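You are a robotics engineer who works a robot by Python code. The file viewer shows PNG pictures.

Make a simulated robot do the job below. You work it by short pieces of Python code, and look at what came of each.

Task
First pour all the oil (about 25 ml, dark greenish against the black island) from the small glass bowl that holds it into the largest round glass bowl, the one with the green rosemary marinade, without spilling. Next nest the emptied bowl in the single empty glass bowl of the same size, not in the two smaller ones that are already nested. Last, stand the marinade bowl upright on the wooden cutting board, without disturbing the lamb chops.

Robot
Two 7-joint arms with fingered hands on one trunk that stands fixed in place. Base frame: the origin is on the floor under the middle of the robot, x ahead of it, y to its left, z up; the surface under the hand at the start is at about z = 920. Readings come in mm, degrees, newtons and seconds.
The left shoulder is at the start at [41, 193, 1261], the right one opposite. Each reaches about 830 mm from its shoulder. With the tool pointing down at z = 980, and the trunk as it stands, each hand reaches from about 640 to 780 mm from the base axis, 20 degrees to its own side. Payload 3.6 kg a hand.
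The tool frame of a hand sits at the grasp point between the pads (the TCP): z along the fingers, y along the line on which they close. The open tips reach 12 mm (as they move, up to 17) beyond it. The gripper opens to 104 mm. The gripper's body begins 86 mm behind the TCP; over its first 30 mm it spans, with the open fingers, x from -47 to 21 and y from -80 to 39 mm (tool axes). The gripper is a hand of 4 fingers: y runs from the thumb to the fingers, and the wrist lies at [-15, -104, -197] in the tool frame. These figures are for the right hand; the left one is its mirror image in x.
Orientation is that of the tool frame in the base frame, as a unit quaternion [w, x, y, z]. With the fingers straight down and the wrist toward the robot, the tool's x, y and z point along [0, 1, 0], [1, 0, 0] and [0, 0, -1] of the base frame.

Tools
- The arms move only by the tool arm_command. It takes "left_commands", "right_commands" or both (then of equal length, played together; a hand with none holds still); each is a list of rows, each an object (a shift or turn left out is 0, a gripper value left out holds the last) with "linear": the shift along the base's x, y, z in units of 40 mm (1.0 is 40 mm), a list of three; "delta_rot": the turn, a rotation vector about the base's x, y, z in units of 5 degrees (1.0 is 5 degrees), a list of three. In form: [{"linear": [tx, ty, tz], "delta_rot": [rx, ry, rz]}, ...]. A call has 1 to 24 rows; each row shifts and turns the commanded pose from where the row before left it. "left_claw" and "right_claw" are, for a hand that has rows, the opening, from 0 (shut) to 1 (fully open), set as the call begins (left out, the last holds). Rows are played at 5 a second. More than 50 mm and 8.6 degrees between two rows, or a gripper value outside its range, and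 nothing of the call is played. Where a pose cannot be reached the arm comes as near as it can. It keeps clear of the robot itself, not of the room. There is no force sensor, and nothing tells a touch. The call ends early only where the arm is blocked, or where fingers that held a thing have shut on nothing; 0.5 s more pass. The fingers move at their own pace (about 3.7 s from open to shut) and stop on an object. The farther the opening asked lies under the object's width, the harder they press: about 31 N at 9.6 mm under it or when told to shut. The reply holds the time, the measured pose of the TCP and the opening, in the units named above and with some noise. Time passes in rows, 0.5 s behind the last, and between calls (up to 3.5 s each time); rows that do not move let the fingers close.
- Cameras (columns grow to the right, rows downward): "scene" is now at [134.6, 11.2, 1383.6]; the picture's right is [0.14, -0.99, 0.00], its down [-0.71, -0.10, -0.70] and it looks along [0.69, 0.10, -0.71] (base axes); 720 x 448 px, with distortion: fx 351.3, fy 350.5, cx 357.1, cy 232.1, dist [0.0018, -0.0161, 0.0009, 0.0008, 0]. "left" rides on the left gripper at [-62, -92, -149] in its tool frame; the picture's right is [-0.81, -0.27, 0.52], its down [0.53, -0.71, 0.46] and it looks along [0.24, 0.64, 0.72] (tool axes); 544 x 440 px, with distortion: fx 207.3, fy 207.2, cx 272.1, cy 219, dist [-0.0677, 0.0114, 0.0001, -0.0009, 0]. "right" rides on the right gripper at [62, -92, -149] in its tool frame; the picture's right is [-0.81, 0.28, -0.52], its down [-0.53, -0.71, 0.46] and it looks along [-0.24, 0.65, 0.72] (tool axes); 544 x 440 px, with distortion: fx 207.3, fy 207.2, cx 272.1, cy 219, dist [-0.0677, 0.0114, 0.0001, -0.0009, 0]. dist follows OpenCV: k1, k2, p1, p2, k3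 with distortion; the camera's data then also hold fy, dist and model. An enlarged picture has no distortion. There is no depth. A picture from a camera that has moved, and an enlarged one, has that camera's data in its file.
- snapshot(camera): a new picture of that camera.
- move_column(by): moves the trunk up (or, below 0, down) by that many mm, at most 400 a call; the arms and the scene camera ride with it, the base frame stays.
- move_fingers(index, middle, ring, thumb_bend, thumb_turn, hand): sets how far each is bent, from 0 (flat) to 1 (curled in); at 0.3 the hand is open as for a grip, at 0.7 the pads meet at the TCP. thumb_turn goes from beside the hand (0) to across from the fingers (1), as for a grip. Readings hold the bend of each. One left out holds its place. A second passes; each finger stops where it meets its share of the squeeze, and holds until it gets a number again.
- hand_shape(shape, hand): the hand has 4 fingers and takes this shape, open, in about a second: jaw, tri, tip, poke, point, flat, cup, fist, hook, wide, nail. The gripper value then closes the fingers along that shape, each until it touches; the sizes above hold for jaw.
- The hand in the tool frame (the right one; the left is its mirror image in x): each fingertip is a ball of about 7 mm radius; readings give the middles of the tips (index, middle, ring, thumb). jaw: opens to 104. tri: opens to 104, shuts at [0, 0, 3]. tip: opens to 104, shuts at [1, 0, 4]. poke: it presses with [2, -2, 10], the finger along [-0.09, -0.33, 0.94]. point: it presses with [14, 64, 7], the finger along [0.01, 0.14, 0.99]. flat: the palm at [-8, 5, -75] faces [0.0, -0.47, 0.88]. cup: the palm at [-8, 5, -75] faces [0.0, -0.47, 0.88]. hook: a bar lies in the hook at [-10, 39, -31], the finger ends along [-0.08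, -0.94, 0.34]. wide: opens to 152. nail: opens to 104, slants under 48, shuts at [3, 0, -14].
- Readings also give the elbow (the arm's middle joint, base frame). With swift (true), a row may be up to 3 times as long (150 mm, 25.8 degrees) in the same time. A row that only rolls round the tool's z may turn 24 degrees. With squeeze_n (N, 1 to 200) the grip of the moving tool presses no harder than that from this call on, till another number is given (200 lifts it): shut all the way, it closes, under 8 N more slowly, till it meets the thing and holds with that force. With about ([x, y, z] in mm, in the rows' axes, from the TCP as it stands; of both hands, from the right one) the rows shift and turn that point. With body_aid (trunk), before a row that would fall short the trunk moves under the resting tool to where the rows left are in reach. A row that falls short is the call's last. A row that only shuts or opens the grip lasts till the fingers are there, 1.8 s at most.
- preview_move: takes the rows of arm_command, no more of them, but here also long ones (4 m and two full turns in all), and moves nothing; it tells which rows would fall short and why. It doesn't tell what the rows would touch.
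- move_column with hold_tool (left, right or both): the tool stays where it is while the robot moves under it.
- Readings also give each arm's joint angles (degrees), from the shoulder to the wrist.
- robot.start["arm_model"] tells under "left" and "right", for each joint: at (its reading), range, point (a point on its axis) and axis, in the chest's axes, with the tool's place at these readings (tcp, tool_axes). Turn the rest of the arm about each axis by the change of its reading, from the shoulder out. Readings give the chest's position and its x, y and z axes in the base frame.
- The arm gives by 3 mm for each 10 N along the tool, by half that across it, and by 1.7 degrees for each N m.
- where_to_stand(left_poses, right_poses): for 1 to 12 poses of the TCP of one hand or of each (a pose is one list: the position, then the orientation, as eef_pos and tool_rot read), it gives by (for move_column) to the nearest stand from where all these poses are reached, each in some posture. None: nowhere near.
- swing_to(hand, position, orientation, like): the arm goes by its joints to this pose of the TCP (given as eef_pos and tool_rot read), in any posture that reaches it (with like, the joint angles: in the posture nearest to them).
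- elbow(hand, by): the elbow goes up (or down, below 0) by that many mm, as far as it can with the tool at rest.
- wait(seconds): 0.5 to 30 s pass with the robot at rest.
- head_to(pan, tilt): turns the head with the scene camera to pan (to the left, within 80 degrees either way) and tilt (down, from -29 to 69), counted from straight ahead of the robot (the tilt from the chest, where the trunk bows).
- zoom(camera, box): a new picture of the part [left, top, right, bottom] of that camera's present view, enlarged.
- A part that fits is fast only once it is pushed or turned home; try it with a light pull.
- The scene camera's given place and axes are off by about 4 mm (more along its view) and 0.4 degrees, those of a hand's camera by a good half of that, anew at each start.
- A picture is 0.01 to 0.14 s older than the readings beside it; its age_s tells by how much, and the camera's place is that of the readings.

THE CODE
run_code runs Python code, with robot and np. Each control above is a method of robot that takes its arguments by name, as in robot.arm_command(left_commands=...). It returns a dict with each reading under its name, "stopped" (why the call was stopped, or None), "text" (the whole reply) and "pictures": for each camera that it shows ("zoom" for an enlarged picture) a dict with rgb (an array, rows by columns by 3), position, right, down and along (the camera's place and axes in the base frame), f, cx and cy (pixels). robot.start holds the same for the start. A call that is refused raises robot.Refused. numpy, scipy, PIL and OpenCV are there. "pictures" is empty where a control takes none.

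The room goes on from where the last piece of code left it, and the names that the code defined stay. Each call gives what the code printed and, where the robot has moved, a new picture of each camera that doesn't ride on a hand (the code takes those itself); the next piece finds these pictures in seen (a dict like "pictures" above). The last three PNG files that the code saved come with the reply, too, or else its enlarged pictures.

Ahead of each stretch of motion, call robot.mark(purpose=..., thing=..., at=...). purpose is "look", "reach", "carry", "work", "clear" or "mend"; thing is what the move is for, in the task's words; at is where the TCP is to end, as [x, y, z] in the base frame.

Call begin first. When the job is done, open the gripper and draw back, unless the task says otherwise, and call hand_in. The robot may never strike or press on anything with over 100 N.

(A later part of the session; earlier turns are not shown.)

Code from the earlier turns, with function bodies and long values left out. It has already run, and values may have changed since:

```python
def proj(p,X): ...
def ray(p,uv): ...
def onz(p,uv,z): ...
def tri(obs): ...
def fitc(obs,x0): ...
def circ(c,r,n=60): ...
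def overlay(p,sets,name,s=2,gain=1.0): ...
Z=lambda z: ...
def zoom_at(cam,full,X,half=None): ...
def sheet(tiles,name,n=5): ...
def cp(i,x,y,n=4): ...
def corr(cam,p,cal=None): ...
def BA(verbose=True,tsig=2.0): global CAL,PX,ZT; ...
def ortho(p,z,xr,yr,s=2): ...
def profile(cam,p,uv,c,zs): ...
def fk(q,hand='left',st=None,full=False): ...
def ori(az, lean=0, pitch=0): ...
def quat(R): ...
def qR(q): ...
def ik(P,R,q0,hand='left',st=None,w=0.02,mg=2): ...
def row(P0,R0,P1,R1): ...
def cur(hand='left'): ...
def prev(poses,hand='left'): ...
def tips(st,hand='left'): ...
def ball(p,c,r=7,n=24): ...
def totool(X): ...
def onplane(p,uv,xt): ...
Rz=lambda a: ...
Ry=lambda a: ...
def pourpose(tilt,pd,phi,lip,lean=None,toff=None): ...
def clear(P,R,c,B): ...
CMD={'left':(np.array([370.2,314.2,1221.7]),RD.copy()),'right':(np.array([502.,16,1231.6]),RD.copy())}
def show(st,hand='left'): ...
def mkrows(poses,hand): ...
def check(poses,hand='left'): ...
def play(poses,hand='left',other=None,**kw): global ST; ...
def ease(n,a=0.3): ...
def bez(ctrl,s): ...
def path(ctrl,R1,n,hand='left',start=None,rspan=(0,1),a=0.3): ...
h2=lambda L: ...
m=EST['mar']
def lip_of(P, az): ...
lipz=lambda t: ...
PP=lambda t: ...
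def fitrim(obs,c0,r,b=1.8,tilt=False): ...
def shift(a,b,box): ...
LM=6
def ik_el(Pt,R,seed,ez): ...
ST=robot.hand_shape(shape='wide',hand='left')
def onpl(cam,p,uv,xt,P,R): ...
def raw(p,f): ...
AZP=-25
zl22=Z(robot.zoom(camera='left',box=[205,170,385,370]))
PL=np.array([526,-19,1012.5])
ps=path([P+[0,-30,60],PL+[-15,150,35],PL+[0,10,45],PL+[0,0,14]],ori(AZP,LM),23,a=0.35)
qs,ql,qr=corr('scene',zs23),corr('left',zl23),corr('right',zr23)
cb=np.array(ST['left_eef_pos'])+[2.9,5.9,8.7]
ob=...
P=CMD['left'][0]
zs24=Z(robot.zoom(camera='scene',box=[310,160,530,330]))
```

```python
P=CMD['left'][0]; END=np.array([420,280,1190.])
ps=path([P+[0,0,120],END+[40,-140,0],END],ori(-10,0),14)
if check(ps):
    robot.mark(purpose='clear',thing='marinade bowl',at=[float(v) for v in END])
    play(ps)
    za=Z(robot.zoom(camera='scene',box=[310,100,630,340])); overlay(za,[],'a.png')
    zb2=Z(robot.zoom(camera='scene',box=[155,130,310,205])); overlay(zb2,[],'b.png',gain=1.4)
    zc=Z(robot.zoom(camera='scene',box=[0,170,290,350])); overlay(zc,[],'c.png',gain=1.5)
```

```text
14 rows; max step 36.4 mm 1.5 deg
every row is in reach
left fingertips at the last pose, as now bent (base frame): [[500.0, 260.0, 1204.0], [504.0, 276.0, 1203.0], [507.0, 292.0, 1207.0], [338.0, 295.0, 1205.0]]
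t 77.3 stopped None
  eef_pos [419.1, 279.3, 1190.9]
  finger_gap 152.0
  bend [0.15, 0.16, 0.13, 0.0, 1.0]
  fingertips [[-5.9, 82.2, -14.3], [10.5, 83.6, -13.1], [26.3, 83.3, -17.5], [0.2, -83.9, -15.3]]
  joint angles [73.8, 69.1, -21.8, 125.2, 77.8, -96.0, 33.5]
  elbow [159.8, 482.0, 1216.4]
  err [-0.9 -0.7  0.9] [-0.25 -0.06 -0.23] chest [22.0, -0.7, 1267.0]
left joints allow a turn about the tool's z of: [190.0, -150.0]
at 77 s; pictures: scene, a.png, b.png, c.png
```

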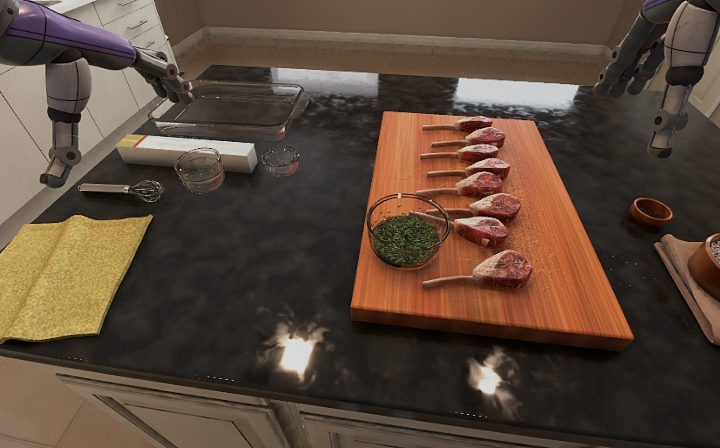

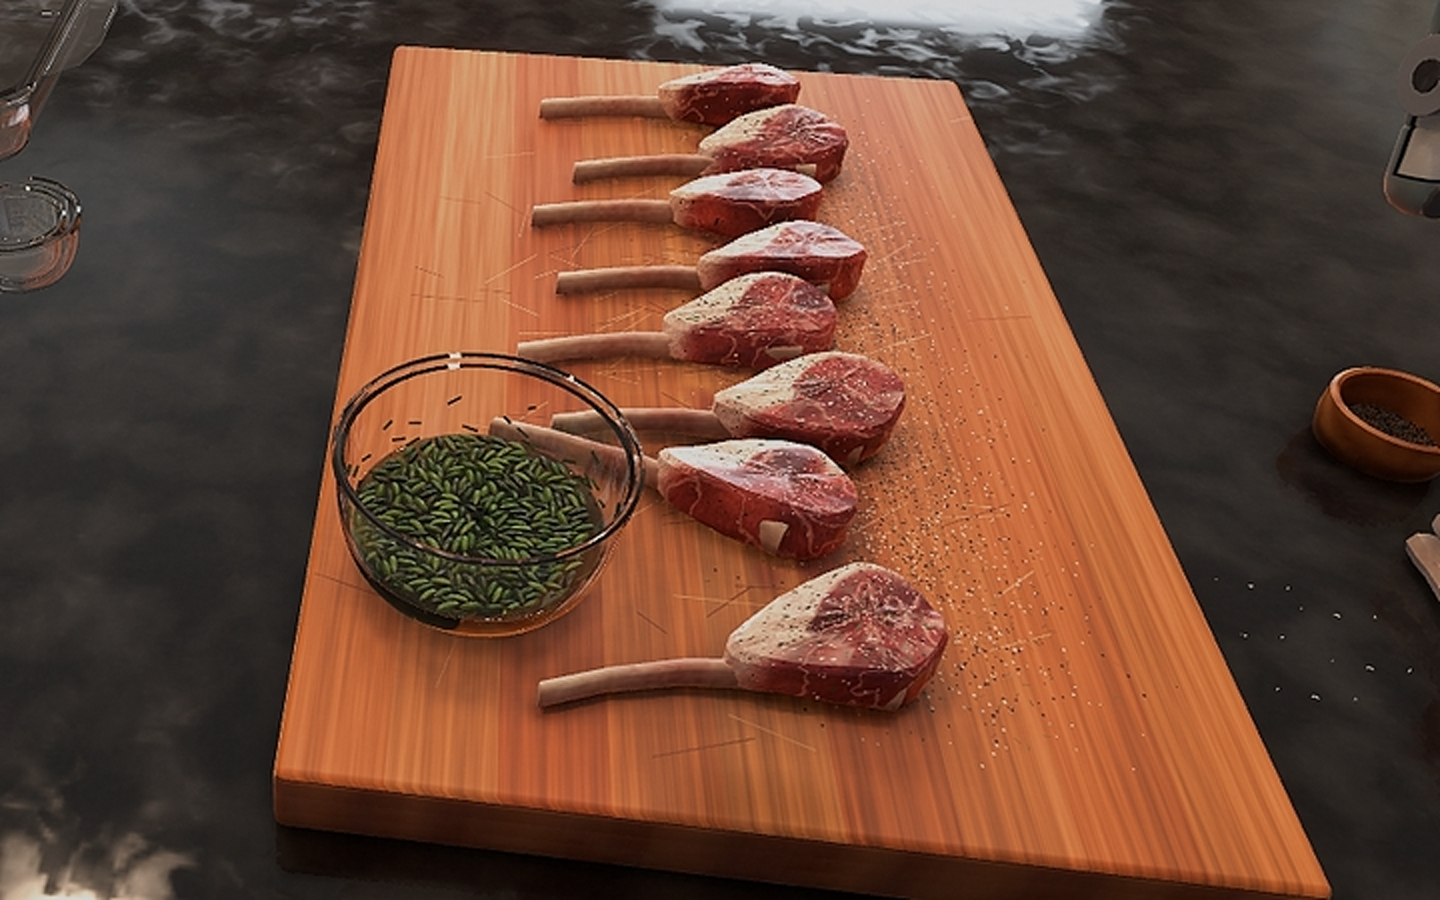

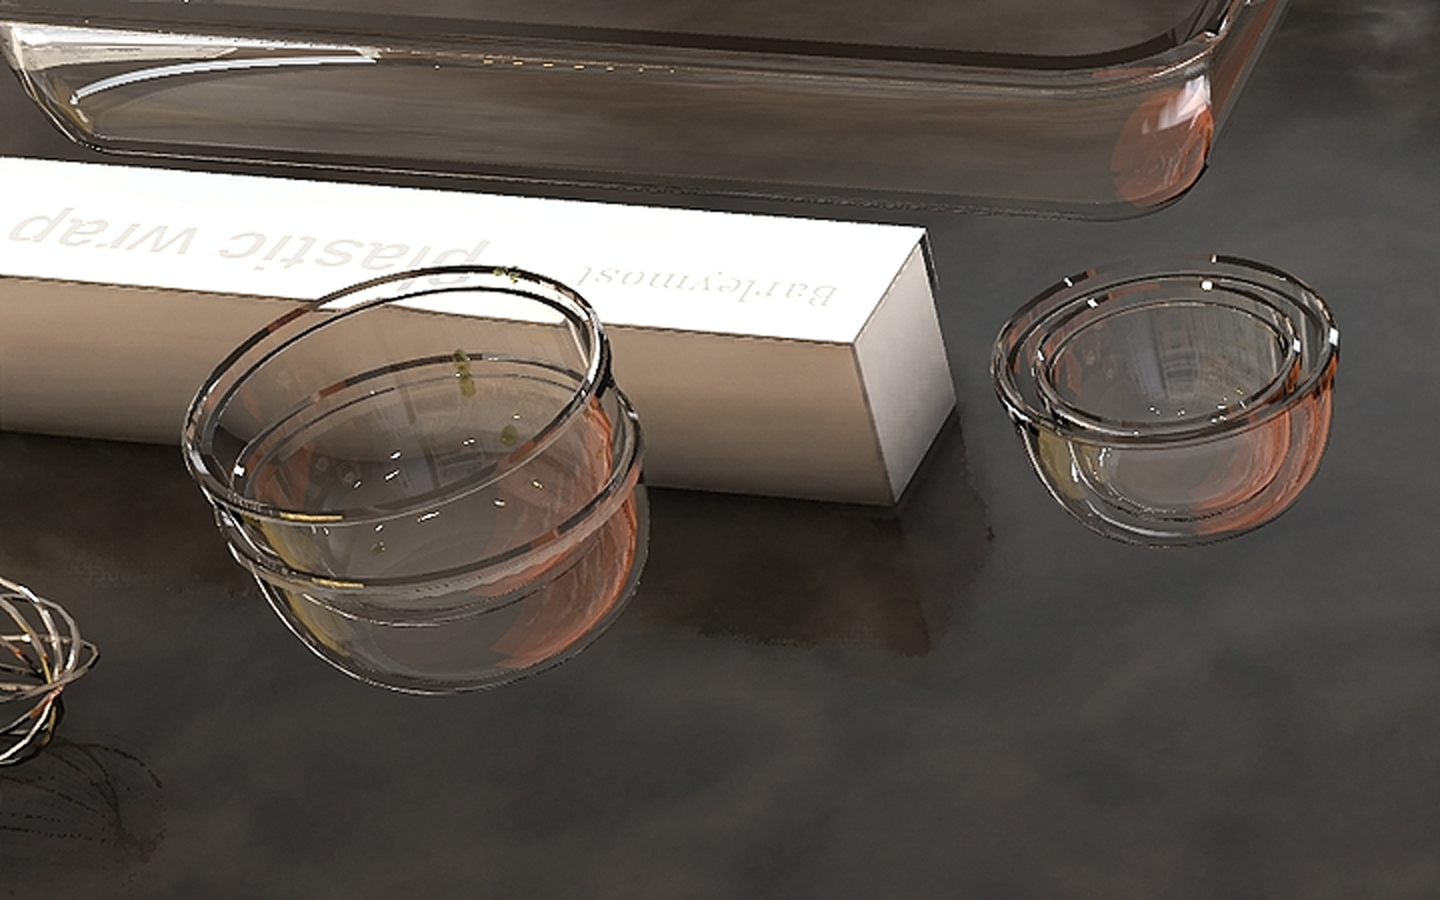

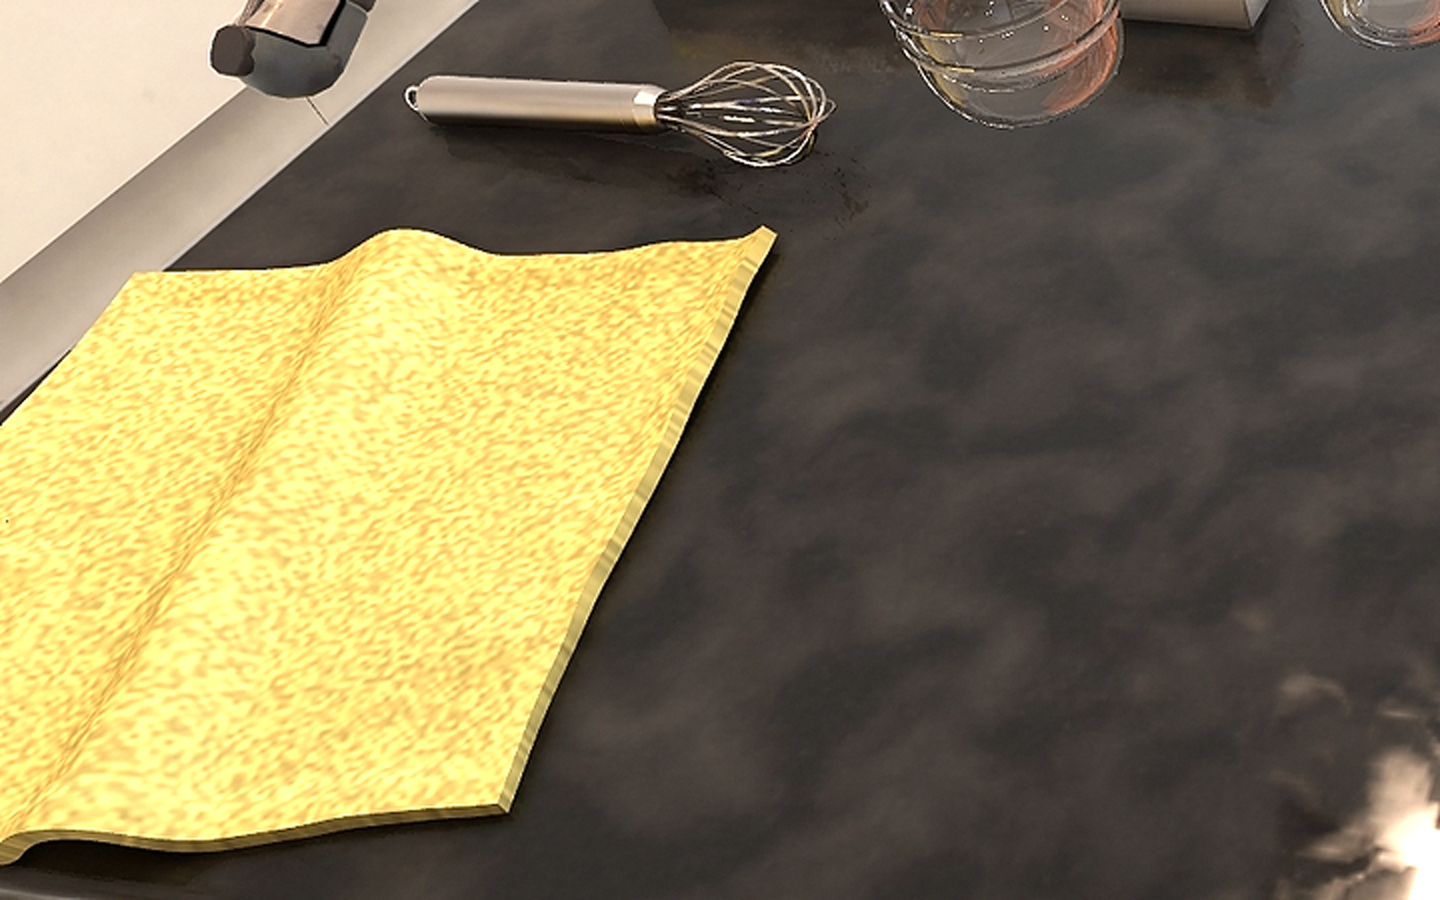

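Request:
hand_in()

```text
Handed in.
```

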